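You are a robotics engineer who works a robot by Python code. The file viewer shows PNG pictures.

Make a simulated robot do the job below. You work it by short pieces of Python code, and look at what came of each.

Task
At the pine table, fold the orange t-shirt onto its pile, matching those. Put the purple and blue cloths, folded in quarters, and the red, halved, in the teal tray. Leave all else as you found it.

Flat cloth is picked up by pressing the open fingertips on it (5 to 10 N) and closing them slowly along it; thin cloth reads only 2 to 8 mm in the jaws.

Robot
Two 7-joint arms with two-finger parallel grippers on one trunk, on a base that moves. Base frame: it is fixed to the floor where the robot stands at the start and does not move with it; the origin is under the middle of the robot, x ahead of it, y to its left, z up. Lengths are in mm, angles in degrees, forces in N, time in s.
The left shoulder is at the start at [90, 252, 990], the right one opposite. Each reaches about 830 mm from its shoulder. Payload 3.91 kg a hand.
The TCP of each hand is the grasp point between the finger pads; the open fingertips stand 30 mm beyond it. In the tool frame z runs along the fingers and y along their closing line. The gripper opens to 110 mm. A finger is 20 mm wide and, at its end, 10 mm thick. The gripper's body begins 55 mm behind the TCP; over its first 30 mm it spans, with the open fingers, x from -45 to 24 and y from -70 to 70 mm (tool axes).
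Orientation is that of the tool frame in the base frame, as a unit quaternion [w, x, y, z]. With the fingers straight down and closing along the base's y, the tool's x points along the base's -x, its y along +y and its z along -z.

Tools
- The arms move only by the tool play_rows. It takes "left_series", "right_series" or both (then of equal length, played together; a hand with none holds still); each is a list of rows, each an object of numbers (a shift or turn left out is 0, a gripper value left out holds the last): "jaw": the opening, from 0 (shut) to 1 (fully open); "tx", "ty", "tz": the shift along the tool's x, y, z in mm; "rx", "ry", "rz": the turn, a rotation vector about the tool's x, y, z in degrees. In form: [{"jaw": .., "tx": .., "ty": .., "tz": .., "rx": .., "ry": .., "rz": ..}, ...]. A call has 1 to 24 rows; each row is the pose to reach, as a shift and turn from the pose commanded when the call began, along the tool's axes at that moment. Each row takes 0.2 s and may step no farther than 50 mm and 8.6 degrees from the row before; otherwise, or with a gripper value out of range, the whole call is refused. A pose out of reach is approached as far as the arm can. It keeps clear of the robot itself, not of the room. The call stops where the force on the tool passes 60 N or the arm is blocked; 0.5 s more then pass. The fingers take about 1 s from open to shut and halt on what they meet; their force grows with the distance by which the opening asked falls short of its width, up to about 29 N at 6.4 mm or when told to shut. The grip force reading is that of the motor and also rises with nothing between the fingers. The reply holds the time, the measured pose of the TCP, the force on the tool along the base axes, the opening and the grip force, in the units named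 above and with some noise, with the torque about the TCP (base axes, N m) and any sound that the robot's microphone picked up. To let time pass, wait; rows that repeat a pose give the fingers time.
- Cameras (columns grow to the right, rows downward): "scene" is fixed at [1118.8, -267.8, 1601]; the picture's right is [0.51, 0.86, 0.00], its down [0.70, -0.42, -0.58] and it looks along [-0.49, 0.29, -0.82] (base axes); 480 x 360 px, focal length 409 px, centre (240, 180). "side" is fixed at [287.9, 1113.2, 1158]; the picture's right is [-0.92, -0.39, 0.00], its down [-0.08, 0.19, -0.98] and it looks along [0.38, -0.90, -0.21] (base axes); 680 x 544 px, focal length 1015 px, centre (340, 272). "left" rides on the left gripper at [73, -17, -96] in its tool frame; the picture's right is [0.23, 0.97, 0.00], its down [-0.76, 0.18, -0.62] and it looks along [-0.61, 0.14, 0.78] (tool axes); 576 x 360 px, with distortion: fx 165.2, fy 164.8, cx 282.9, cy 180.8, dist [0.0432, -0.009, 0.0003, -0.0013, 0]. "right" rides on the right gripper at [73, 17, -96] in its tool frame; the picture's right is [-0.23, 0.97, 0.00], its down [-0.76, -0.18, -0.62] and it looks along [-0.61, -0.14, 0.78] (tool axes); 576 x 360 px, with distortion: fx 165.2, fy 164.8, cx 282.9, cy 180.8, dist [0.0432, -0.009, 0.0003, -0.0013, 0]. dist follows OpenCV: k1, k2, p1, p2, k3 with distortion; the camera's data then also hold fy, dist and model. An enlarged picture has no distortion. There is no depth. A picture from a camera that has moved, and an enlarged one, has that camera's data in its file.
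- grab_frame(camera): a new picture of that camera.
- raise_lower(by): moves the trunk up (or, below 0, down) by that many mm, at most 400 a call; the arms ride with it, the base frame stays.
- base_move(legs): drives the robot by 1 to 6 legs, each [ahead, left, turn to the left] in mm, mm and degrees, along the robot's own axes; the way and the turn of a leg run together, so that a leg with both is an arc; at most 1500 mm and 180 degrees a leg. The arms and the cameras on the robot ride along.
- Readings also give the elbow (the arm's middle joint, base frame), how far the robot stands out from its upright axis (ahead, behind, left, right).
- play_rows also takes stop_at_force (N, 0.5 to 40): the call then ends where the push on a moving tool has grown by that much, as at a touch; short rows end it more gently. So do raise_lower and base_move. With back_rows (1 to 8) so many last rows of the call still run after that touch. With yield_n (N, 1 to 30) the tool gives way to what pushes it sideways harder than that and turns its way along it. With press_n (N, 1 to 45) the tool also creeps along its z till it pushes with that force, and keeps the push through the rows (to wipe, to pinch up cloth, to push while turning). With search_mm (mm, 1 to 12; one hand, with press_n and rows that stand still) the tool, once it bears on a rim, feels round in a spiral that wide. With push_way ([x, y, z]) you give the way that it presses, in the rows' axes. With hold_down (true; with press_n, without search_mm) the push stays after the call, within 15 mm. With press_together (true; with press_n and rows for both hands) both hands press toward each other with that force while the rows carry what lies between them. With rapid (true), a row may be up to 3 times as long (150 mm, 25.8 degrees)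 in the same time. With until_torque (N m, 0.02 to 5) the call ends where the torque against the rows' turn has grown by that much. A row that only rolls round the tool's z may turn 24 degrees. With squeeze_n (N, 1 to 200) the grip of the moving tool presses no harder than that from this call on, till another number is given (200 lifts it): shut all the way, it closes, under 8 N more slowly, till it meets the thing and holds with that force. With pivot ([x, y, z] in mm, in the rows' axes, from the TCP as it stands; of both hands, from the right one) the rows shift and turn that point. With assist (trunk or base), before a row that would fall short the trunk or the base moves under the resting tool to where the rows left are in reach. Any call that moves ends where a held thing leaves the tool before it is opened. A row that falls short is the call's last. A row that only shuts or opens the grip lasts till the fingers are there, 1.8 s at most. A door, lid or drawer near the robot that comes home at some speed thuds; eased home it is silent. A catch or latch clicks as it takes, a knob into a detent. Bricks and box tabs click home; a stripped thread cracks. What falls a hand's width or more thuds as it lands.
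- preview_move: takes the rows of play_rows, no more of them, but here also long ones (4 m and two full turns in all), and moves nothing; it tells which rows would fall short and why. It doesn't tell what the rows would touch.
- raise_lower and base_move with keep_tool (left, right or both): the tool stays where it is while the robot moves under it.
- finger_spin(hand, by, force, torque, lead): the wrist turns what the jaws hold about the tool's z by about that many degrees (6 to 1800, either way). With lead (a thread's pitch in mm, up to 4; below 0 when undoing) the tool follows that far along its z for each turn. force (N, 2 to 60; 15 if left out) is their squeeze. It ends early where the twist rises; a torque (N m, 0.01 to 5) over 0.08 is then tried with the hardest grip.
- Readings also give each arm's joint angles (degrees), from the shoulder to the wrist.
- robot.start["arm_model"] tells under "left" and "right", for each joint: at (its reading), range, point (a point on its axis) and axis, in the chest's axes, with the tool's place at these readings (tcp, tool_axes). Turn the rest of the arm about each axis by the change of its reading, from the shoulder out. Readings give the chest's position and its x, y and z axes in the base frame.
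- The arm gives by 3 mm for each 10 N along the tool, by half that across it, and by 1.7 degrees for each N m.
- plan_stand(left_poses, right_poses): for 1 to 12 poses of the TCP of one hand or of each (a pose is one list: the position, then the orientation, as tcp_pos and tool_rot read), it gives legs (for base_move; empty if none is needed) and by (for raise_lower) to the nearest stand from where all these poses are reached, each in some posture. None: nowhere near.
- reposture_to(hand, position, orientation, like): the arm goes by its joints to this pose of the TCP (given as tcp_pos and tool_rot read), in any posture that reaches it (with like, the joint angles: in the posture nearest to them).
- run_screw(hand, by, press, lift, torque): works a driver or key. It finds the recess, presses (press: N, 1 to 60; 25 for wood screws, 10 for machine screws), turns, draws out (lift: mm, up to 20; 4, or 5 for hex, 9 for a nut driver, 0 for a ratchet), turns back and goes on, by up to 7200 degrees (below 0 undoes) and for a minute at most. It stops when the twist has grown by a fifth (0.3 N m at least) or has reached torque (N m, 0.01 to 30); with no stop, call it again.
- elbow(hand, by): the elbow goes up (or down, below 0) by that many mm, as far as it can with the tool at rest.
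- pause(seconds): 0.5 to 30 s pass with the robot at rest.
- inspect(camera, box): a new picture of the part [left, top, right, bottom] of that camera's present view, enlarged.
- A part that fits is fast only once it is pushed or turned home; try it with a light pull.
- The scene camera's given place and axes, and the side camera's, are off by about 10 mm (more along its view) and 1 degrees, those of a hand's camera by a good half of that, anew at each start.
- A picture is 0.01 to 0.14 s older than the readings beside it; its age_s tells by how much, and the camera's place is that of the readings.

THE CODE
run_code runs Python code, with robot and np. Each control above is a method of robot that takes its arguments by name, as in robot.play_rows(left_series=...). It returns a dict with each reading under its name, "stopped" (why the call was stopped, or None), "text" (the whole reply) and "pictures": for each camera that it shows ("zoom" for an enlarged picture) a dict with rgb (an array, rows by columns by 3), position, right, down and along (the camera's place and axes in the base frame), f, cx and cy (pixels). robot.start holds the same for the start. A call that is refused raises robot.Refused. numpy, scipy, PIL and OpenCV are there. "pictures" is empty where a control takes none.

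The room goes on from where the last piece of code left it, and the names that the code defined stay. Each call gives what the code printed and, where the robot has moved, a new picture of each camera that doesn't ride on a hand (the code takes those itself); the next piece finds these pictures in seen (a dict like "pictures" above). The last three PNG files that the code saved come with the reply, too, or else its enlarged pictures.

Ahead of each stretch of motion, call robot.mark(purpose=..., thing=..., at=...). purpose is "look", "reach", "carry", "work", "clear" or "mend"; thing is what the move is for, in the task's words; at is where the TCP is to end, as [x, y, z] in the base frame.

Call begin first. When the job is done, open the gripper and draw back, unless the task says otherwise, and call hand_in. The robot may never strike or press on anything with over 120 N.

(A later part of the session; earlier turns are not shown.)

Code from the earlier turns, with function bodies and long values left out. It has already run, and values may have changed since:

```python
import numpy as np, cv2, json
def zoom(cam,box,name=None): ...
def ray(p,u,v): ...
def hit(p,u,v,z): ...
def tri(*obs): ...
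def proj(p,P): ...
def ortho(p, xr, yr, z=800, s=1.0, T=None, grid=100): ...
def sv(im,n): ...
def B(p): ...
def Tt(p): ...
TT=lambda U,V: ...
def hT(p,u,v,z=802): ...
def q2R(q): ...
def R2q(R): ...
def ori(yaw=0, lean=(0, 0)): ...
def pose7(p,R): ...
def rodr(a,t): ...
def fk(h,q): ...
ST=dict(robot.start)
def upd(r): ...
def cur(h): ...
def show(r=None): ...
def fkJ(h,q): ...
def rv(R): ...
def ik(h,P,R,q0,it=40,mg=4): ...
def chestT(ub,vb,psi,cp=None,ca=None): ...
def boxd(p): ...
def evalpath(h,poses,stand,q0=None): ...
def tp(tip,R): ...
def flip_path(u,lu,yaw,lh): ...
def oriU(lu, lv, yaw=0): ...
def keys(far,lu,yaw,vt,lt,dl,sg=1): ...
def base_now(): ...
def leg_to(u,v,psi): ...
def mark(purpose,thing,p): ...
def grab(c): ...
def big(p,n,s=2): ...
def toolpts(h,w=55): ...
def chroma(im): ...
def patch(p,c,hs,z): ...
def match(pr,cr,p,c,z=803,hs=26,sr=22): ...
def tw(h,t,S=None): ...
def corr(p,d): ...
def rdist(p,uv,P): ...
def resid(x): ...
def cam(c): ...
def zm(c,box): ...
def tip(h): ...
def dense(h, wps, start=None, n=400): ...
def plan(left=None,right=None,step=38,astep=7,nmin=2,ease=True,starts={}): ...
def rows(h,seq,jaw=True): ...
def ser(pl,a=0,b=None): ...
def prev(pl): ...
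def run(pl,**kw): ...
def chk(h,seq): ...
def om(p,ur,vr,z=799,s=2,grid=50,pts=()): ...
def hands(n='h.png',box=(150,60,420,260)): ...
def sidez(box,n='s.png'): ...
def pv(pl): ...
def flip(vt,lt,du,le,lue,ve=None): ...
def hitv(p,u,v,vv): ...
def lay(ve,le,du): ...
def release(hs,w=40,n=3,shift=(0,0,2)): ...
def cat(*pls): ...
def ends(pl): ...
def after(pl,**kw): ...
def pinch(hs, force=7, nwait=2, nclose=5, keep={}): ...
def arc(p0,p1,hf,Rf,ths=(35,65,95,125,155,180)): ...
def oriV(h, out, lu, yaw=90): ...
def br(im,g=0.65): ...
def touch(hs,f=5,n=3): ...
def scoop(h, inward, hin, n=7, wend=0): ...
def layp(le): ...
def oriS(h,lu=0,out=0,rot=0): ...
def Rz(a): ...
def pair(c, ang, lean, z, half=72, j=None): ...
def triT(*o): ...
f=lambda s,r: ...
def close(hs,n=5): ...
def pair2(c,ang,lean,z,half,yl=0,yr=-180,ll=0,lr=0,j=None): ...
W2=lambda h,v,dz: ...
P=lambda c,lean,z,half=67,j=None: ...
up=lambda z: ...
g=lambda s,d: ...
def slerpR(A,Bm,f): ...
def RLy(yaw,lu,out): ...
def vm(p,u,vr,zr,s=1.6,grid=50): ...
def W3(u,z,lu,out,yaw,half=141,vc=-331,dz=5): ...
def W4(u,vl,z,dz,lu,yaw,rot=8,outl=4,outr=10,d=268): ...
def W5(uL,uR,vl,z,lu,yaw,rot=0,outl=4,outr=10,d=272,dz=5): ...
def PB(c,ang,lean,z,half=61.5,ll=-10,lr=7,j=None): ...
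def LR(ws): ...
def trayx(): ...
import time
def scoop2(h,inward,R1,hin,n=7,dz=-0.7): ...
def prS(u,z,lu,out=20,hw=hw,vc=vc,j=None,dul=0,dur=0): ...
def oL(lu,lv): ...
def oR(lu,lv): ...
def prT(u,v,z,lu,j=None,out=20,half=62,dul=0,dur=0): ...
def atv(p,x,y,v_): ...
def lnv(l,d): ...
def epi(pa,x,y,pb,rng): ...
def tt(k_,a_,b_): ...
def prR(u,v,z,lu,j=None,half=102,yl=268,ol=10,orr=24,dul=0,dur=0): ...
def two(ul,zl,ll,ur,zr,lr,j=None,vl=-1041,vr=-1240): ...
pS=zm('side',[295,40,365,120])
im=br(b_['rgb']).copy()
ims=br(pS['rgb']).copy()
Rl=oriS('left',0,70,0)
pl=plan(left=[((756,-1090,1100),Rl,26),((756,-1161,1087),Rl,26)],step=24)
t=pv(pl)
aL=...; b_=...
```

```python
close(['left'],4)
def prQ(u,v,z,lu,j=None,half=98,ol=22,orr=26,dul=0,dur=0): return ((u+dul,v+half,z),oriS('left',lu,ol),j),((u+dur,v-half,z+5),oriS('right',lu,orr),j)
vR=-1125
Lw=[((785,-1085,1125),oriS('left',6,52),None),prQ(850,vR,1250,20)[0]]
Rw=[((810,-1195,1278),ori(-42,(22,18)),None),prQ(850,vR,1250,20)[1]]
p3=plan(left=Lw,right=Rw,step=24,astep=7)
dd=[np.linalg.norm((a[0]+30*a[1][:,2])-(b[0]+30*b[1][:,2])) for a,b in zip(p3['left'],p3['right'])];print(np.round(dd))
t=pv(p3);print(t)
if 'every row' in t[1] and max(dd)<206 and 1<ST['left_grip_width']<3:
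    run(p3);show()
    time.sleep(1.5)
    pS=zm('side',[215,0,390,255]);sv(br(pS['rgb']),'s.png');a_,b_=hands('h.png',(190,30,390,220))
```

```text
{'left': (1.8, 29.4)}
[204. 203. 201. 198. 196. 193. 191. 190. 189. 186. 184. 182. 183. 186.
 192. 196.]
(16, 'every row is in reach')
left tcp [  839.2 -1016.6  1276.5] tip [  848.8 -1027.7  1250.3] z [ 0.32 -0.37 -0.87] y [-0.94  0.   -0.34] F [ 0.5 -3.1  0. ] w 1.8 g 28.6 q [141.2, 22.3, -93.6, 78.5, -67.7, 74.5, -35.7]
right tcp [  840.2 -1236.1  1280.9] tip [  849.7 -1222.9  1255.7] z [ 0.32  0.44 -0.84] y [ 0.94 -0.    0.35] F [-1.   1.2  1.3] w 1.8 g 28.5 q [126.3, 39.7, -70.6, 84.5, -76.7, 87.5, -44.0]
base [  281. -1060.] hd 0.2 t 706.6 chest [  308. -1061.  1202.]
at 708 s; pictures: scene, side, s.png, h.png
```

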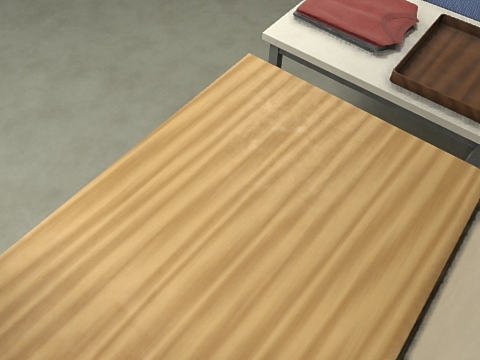

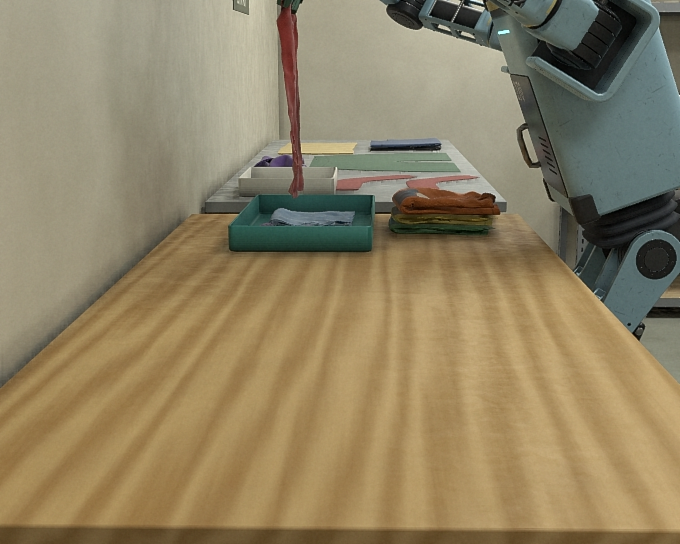

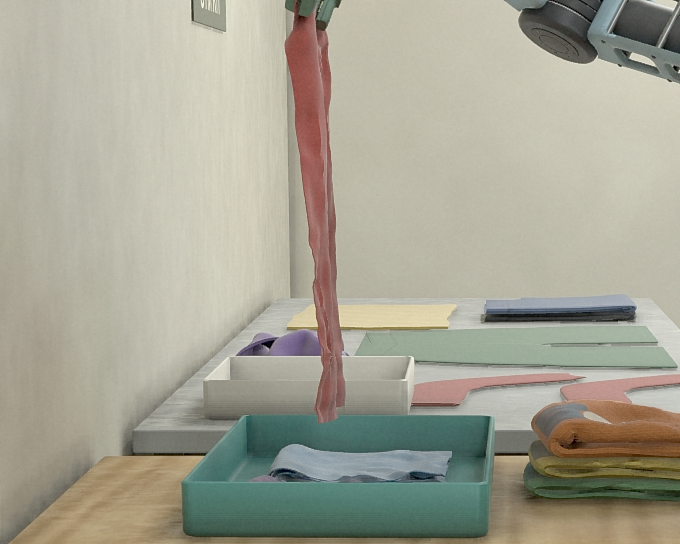

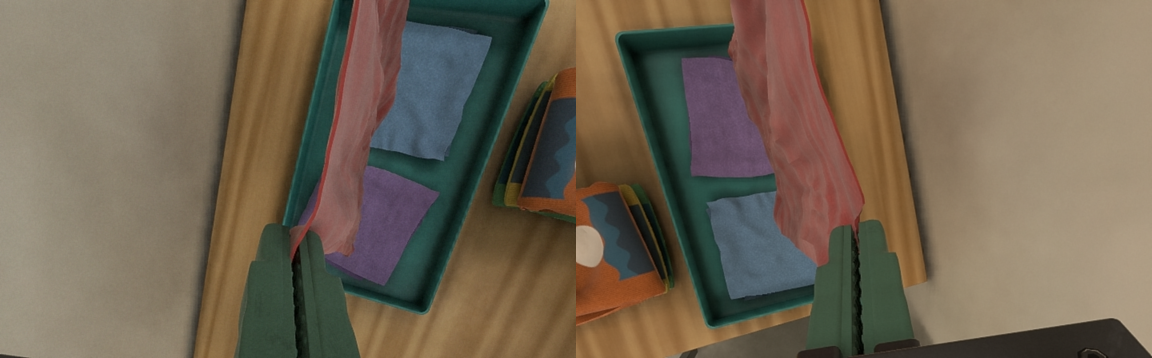

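```python
print(atv(pS,327,421,-1010),atv(pS,340,405,-1240))
pS=zm('side',[215,0,390,255]);sv(br(pS['rgb']),'s.png');pL=zm('left',[200,0,420,220]);pR=zm('right',[170,20,400,230])
sv(np.vstack([br(om(pR,(660,970),(-1370,-880),z=856,s=1.5)),br(om(pL,(660,970),(-1370,-880),z=850,s=1.5))]),'o.png');print(trayx())
```

```text
[  823. -1010.   880.] [  828. -1240.   863.]
(np.int64(231), np.int64(371), np.int64(254), np.int64(373))
at 709 s; pictures: s.png, o.png
```

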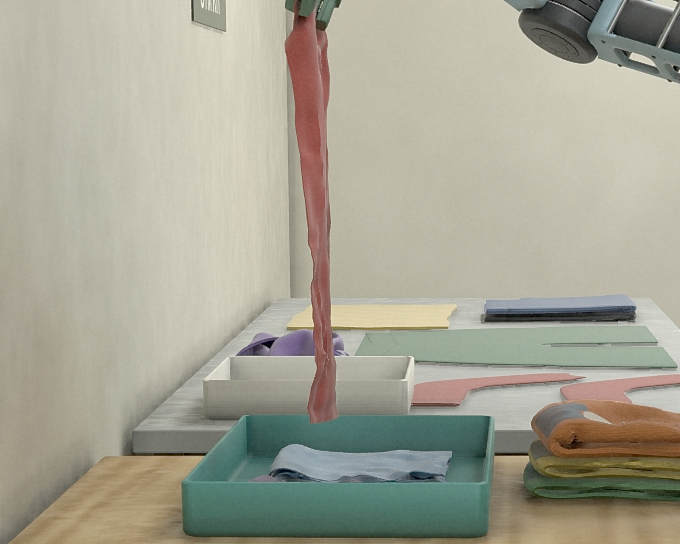

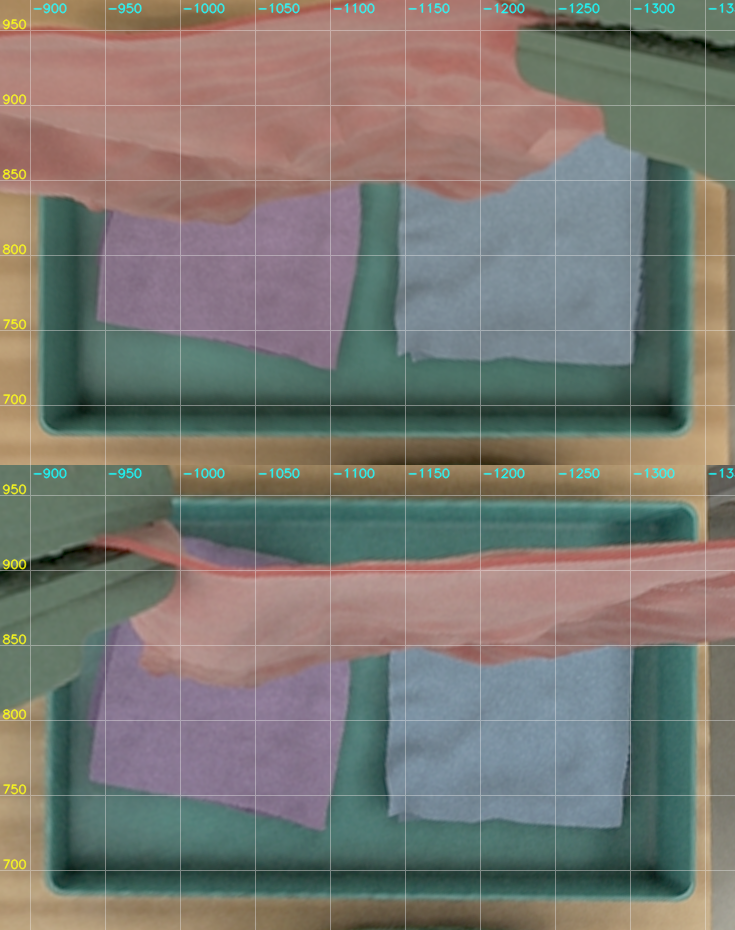

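```python
H=95.5;vR=-1125
ws=[prQ(u,vR,z,lu,half=H) for u,z,lu in((908,1226,22),(924,1192,23),(898,1171,21),(850,1146,17),(782,1108,12),(718,1064,7),(692,1022,3),(686,999,1))]
pl=plan(**LR(ws),step=19)
t=pv(pl);print(t)
if 'every row' in t[1]:
    mark('mend','red cloth',(686,vR,999))
    run(pl);show()
    pL=cam('left');pR=cam('right');sv(cv2.resize(np.vstack([br(pL['rgb'][:260,50:450]),br(pR['rgb'][:260,130:530])]),None,fx=2,fy=2,interpolation=cv2.INTER_CUBIC),'h.png');pS=zm('side',[225,110,405,260]);sv(br(pS['rgb']),'s.png')
    sv(np.hstack([br(om(pR,(660,970),(-1340,-940),z=824,s=1.8)),br(om(pL,(660,970),(-1340,-940),z=820,s=1.8))]),'o.png')
```

```text
(23, 'every row is in reach')
left tcp [  686.  -1019.5  1026.7] tip [  686.5 -1030.8   998.9] z [ 0.02 -0.38 -0.93] y [-1.   -0.   -0.02] F [ 0.2 -1.6  0.1] w 1.8 g 28.9 q [126.5, 32.1, -107.2, 117.7, -78.9, 54.4, -8.9]
right tcp [  684.5 -1234.1  1031.8] tip [  684.9 -1221.1  1004.8] z [ 0.02  0.43 -0.9 ] y [ 1.   -0.01  0.01] F [-0.1 -0.3  1.5] w 1.8 g 29.0 q [103.3, 58.9, -80.5, 124.2, -80.6, 71.3, -26.1]
base [  281. -1060.] hd 0.2 t 714.1 chest [  308. -1061.  1202.]
at 714 s; pictures: scene, side, h.png, s.png, o.png
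```

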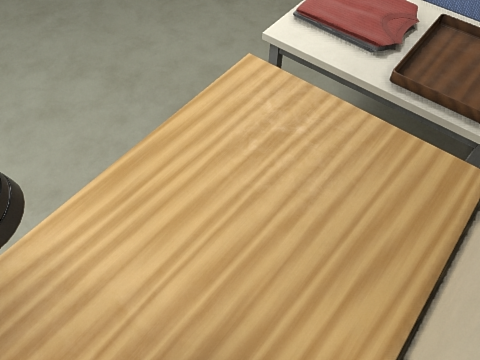

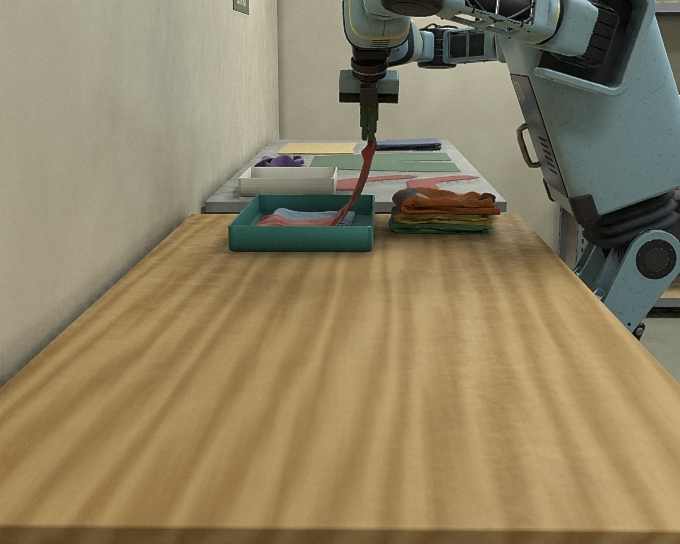

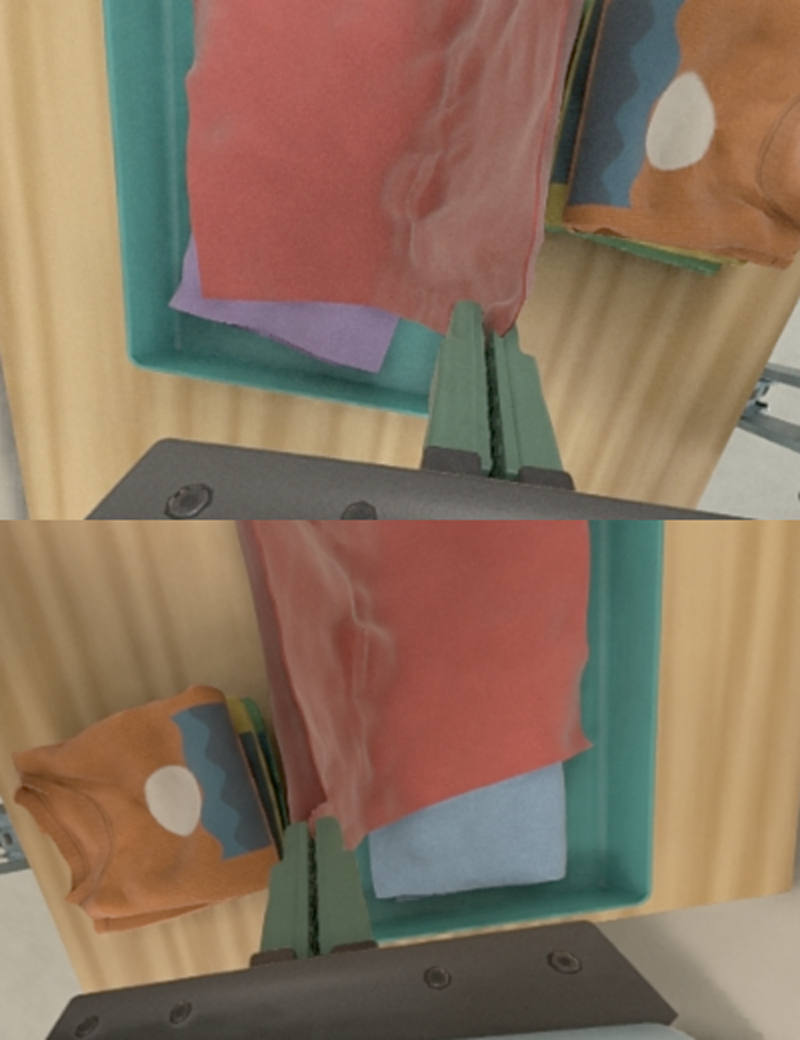

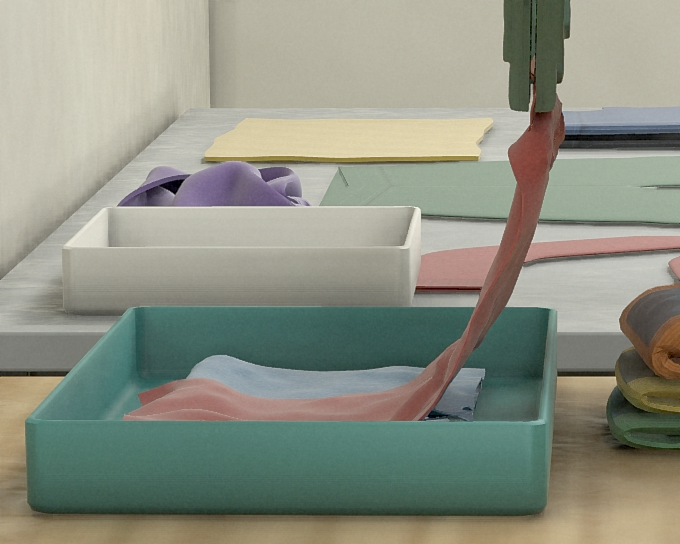

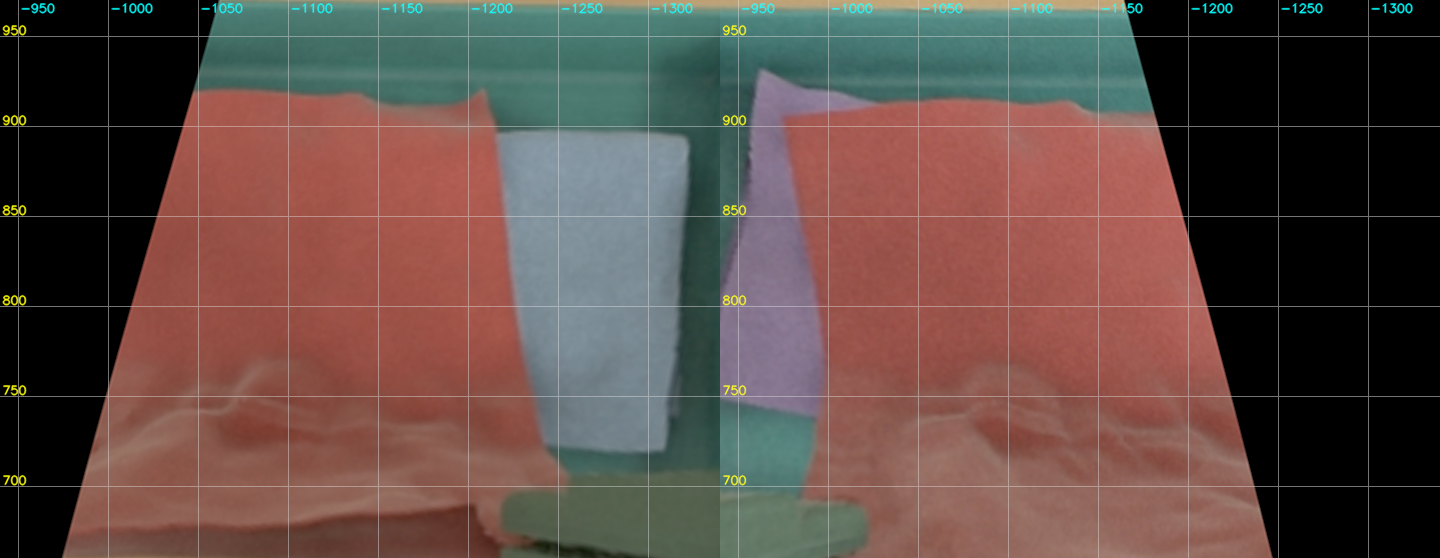

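```python
ws=[prQ(745,-1117,980,-1,half=H,dul=-3,dur=3),prQ(810,-1106,948,-5,half=H,dul=-6,dur=6),prQ(860,-1099,897,-9,half=H-.5,dul=-9,dur=9),prQ(884,-1097,852,-11,half=H-.5,dul=-10,dur=10)]
pl=plan(**LR(ws),step=24)
t=pv(pl);print(t)
if 'every row' in t[1]:
    run(pl);show()
    pL=cam('left');pR=cam('right');sv(cv2.resize(np.vstack([br(pL['rgb'][:260,100:500]),br(pR['rgb'][:260,80:480])]),None,fx=2,fy=2,interpolation=cv2.INTER_CUBIC),'h.png');pS=zm('side',[225,140,385,260]);sv(br(pS['rgb']),'s.png')
    sv(np.hstack([br(om(pR,(680,970),(-1280,-930),z=828,s=2)),br(om(pL,(680,970),(-1280,-930),z=820,s=2))]),'o.png')
```

```text
(13, 'every row is in reach')
left tcp [ 879.2 -991.2  879.7] tip [  874.  -1002.5   852.4] z [-0.17 -0.38 -0.91] y [-0.98  0.    0.19] F [ 0.5 -1.3  0.5] w 1.8 g 28.8 q [100.7, 10.8, -101.2, 45.6, -62.1, 71.3, -60.6]
right tcp [  898.5 -1203.9   883. ] tip [  893.4 -1190.8   856.5] z [-0.17  0.44 -0.88] y [ 0.98  0.   -0.19] F [ 0.1 -0.5  1.2] w 1.8 g 29.4 q [94.5, 17.4, -83.4, 41.0, -72.7, 79.9, -68.7]
base [  281. -1060.] hd 0.2 t 717.3 chest [  308. -1061.  1202.]
at 717 s; pictures: scene, side, h.png, s.png, o.png
```

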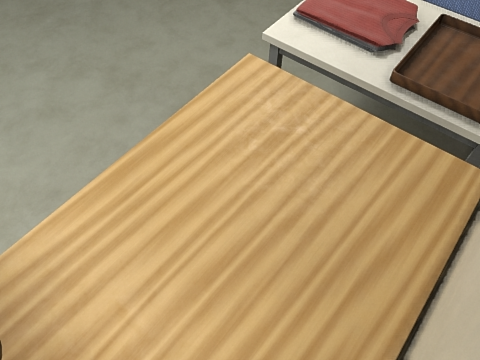

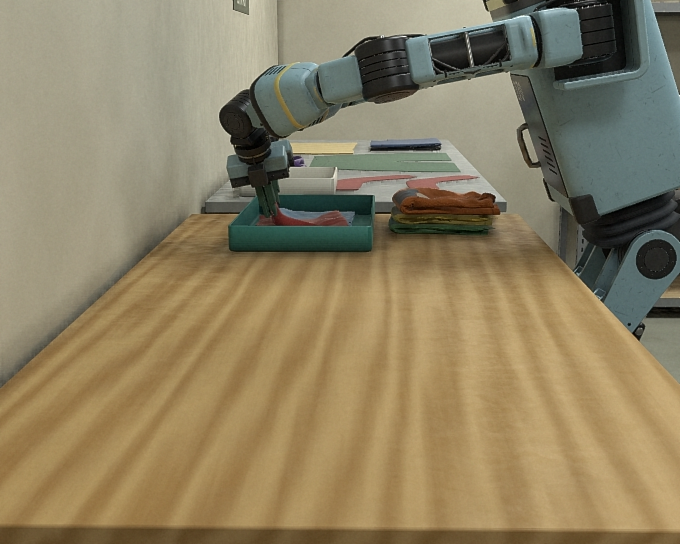

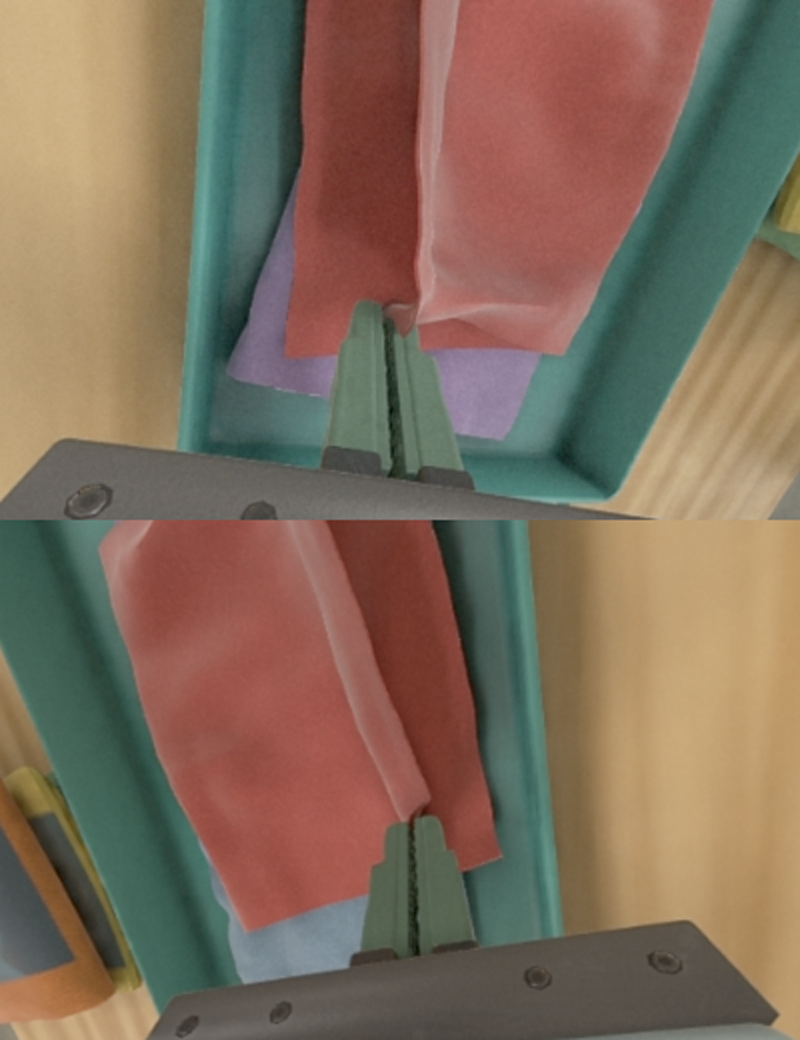

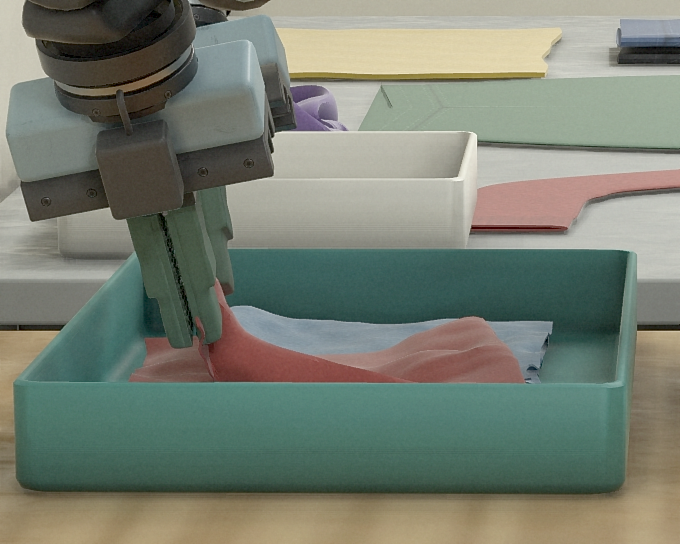

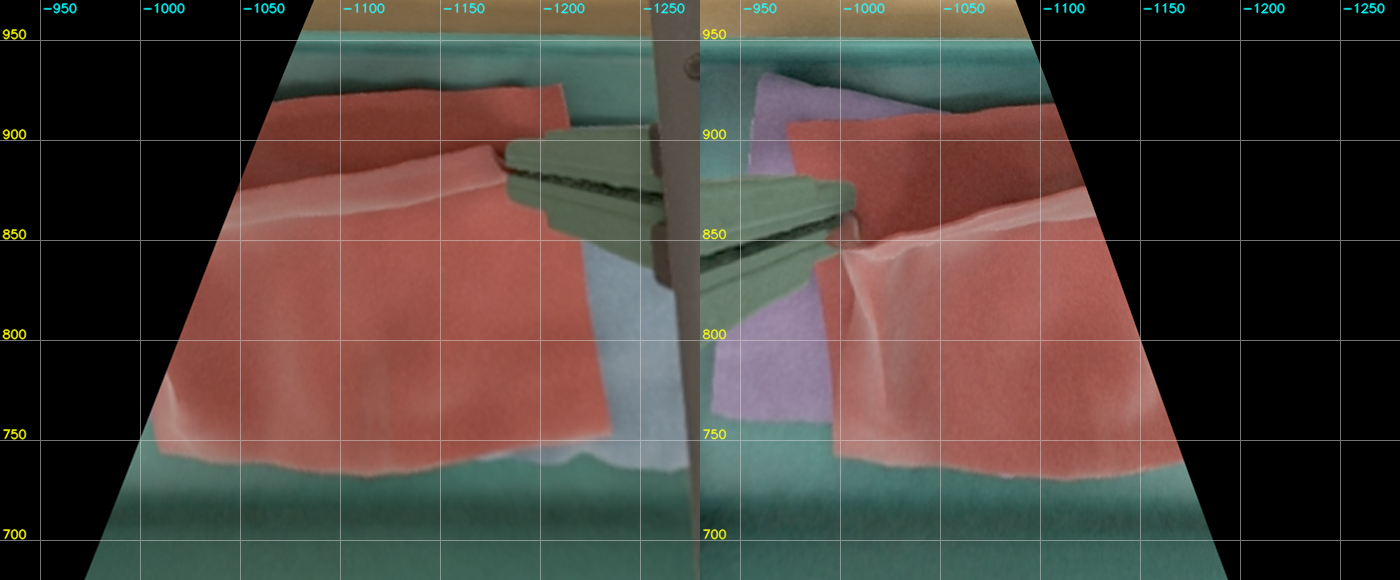

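```python
def two(ul,zl,ll,ur,zr,lr,j=None,vl=-996,vr=-1190,ol=5): return ((ul,vl,zl),oriS('left',ll,ol),j),((ur,vr,zr),oriS('right',lr,26),j)
pl=plan(**LR([two(881,831,-7,902,846,-10)]),step=8,astep=4,ease=False)
pl=after(pl,**LR([two(882,831,-7,903,846,-10,j=16)]),nmin=3,ease=False)
pl=after(pl,**LR([two(902,837,-2,918,853,-6,j=16,ol=7),two(910,875,4,926,888,-1,j=20,vl=-990,vr=-1195,ol=12),two(860,990,10,870,1000,8,j=40,vl=-970,vr=-1230,ol=20)]),step=18)
t=pv(pl);print(t)
if 'every row' in t[1]:
    mark('clear','red cloth',(865,-1100,995))
    run(pl);show()
    pL=cam('left');pR=cam('right');sv(cv2.resize(np.vstack([br(pL['rgb'][:260,100:500]),br(pR['rgb'][:260,80:480])]),None,fx=2,fy=2,interpolation=cv2.INTER_CUBIC),'h.png');pS=zm('side',[235,175,375,255]);sv(cv2.resize(br(pS['rgb']),None,fx=1.5,fy=1.5,interpolation=cv2.INTER_CUBIC),'s.png')
    sv(np.hstack([br(om(pR,(680,970),(-1330,-930),z=830,s=1.8)),br(om(pL,(680,970),(-1290,-890),z=822,s=1.8))]),'o.png');print(trayx())
```

```text
(20, 'every row is in reach')
left tcp [ 856.2 -959.7 1017.5] tip [ 861.1 -969.9  989.7] z [ 0.16 -0.34 -0.93] y [-0.99 -0.   -0.17] F [ 0.6 -0.9  0.4] w 39.0 g 0.1 q [121.7, 29.8, -107.3, 86.7, -74.5, 57.6, -39.3]
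right tcp [  867.2 -1243.4  1026.5] tip [  870.7 -1230.3   999.8] z [ 0.12  0.44 -0.89] y [ 0.99 -0.    0.13] F [ 0.2 -0.7  1. ] w 38.6 g 0.1 q [105.9, 41.6, -83.0, 83.9, -78.7, 71.3, -51.5]
base [  281. -1060.] hd 0.2 t 726.9 chest [  309. -1060.  1201.]
(np.int64(231), np.int64(371), np.int64(254), np.int64(373))
at 727 s; pictures: scene, side, h.png, s.png, o.png
```

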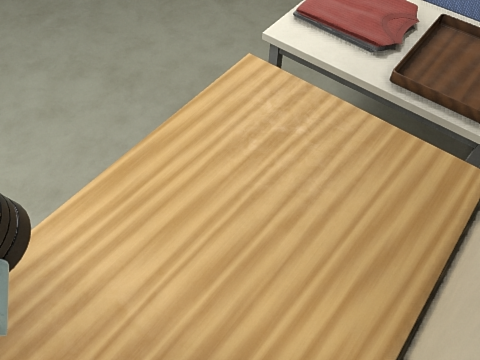

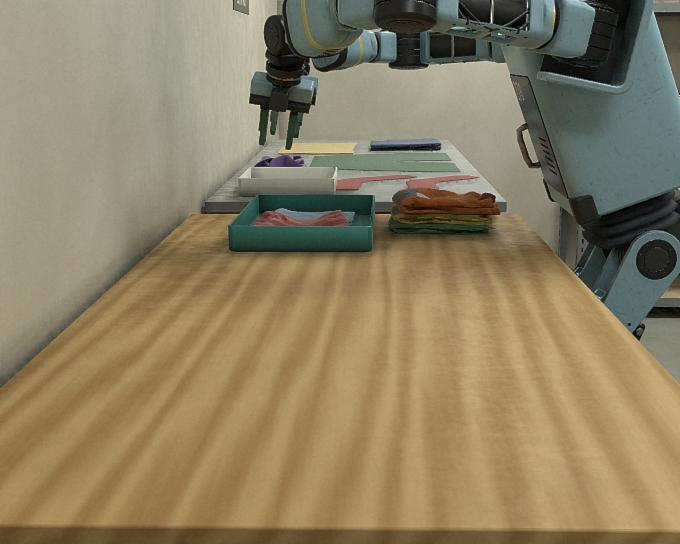

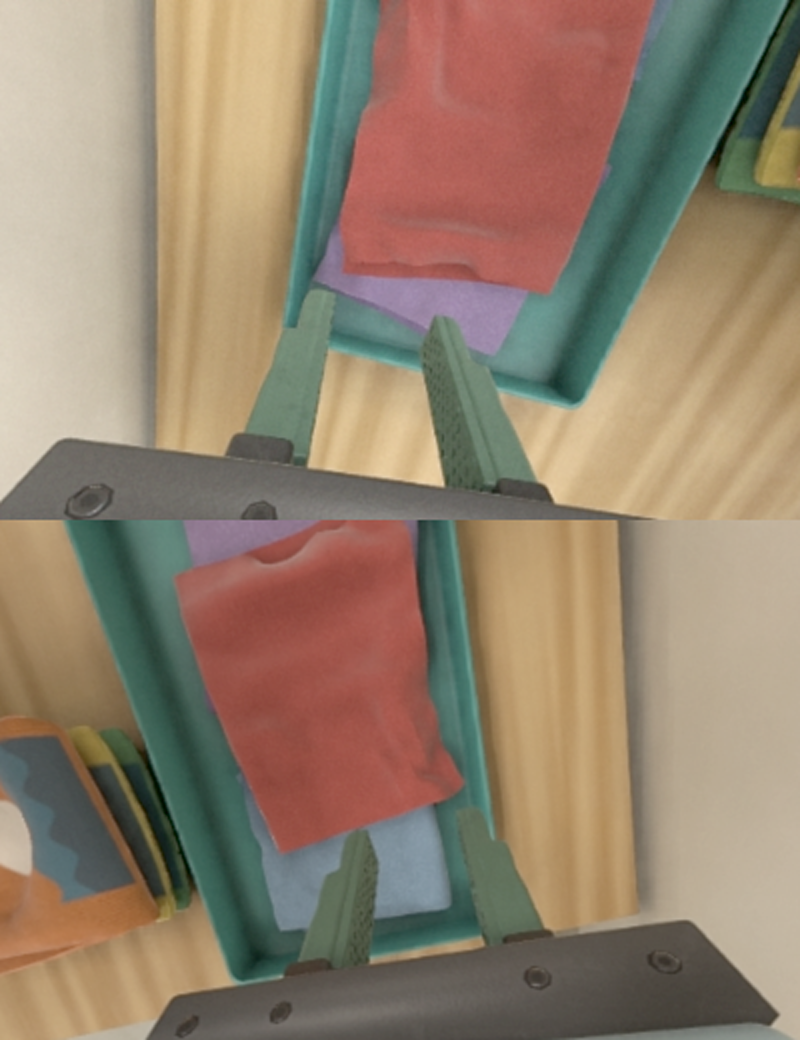

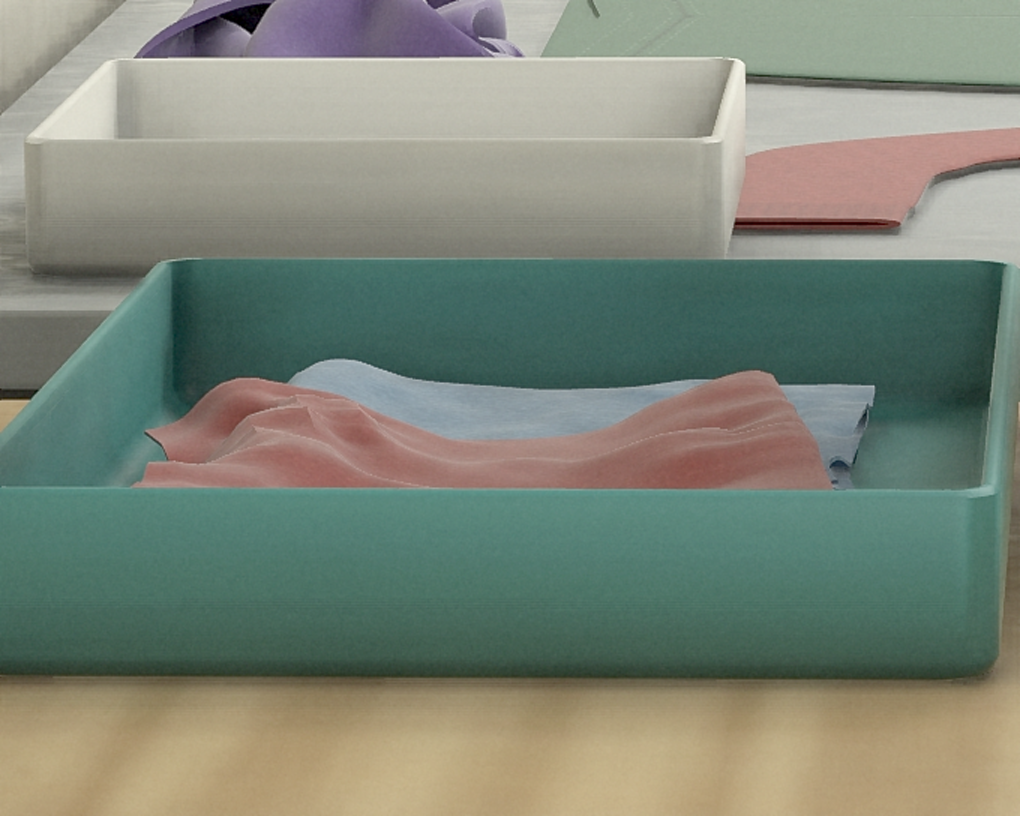

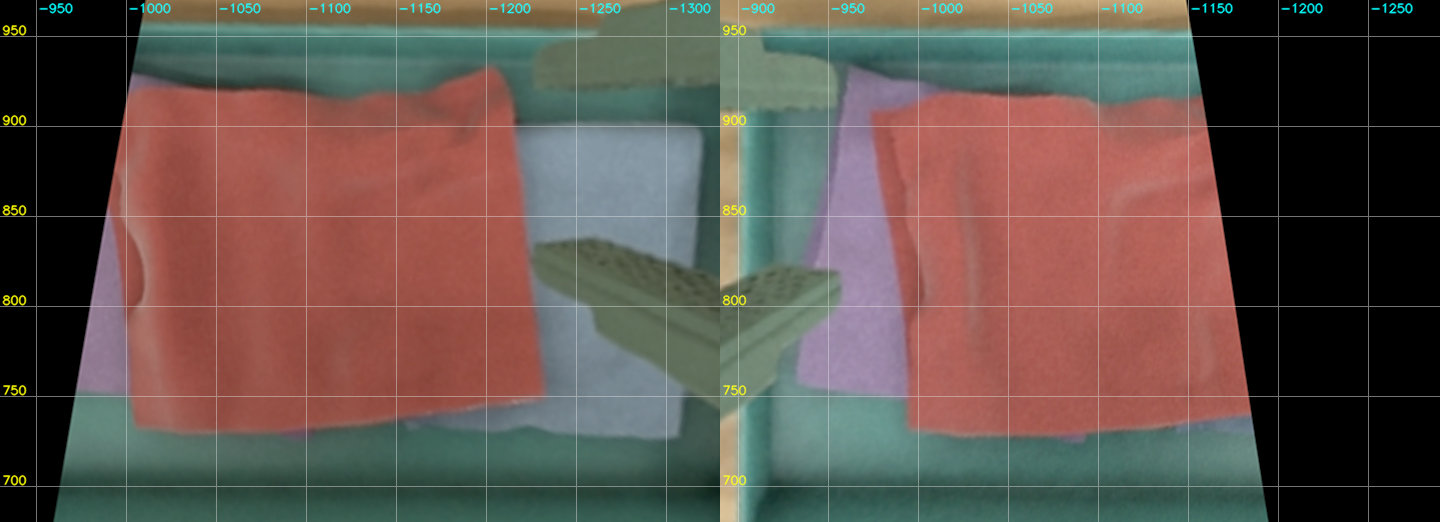

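```python
pl=plan(left=[((660,-880,1120),oriS('left',10,22),80)],right=[((660,-1270,1125),oriS('right',10,22),80)],step=38)
t=pv(pl);print(t)
if 'every row' in t[1]:
    mark('clear','red cloth',(660,-1270,1125))
    run(pl);show()
    pL=cam('left');pR=cam('right');pS=zm('side',[215,160,515,270])
    sv(cv2.resize(np.vstack([br(pL['rgb'][:230]),br(pR['rgb'][:230])]),None,fx=2,fy=2,interpolation=cv2.INTER_CUBIC),'h.png');sv(cv2.resize(br(pS['rgb']),None,fx=1.6,fy=1.6,interpolation=cv2.INTER_CUBIC),'s.png')
    pz=zm('right',[130,0,430,190]);sv(br(om(pz,(370,980),(-1380,-880),z=850,s=1.5)),'o.png');print(trayx())
```

```text
(8, 'every row is in reach')
left tcp [ 655.5 -868.1 1147.7] tip [ 660.2 -879.4 1120.3] z [ 0.16 -0.38 -0.91] y [-0.99  0.   -0.17] F [ 0.2 -0.8  0.6] w 79.8 g 0.1 q [145.1, 62.2, -103.6, 130.2, -66.2, 69.2, -25.8]
right tcp [  654.5 -1282.5  1152. ] tip [  659.3 -1271.1  1124.6] z [ 0.16  0.38 -0.91] y [0.98 0.   0.17] F [-0.5 -0.5  0.6] w 80.4 g 0.0 q [121.5, 67.9, -75.5, 130.0, -69.7, 81.8, -26.2]
base [  281. -1060.] hd 0.2 t 729.1 chest [  309. -1061.  1201.]
(np.int64(231), np.int64(371), np.int64(253), np.int64(373))
at 729 s; pictures: scene, side, h.png, s.png, o.png
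```

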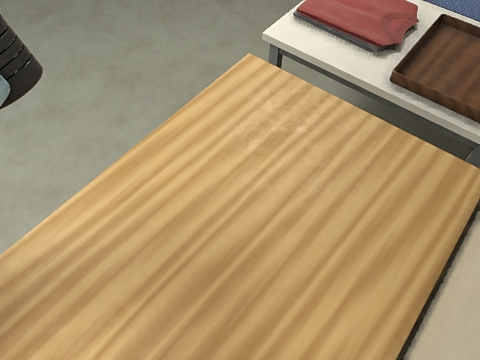

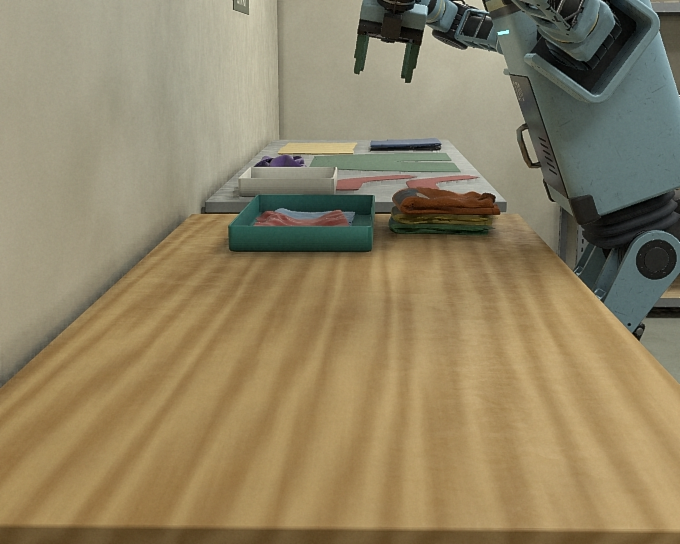

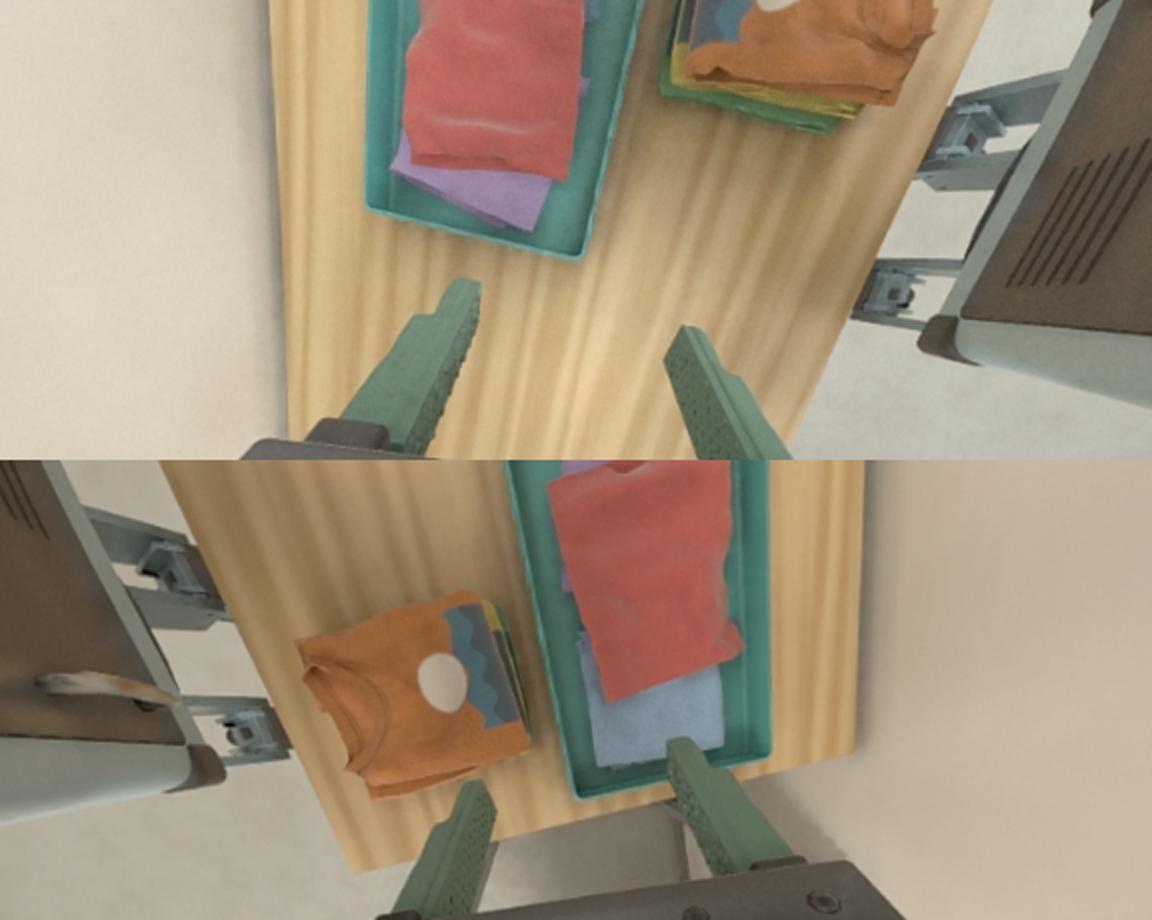

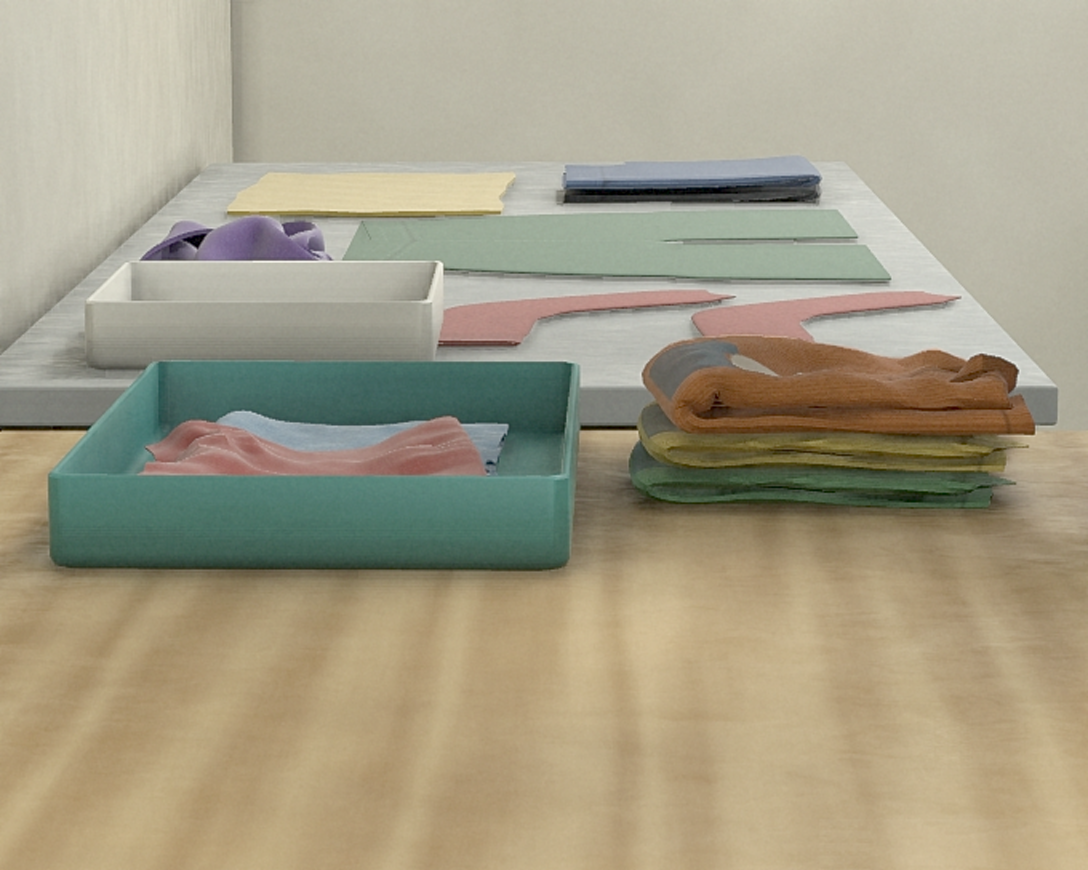

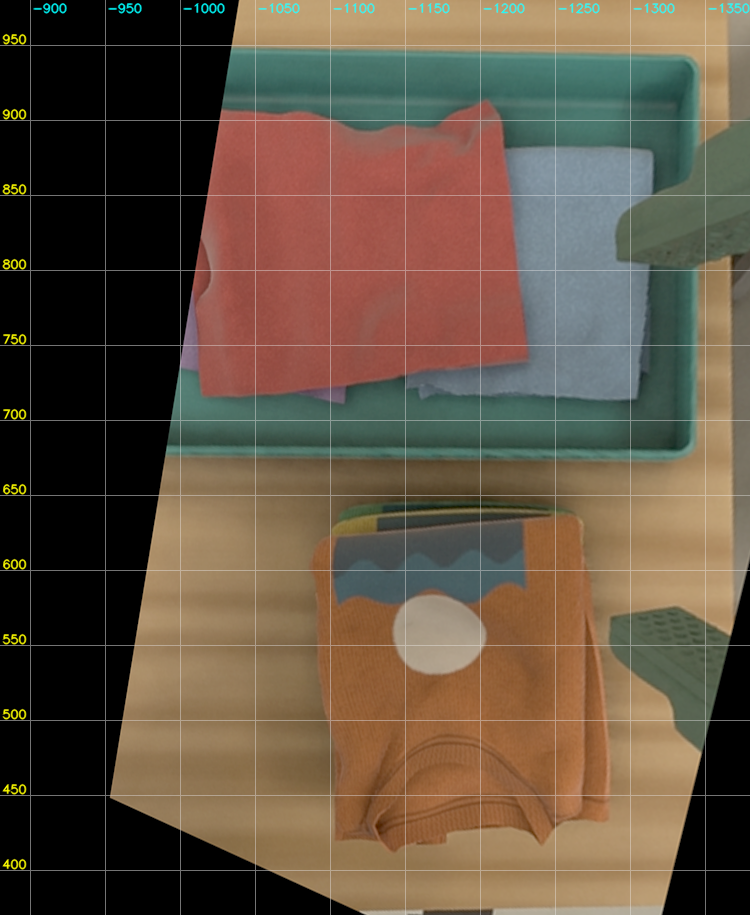

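Request:
hand_in()

```text
Handed in.
```

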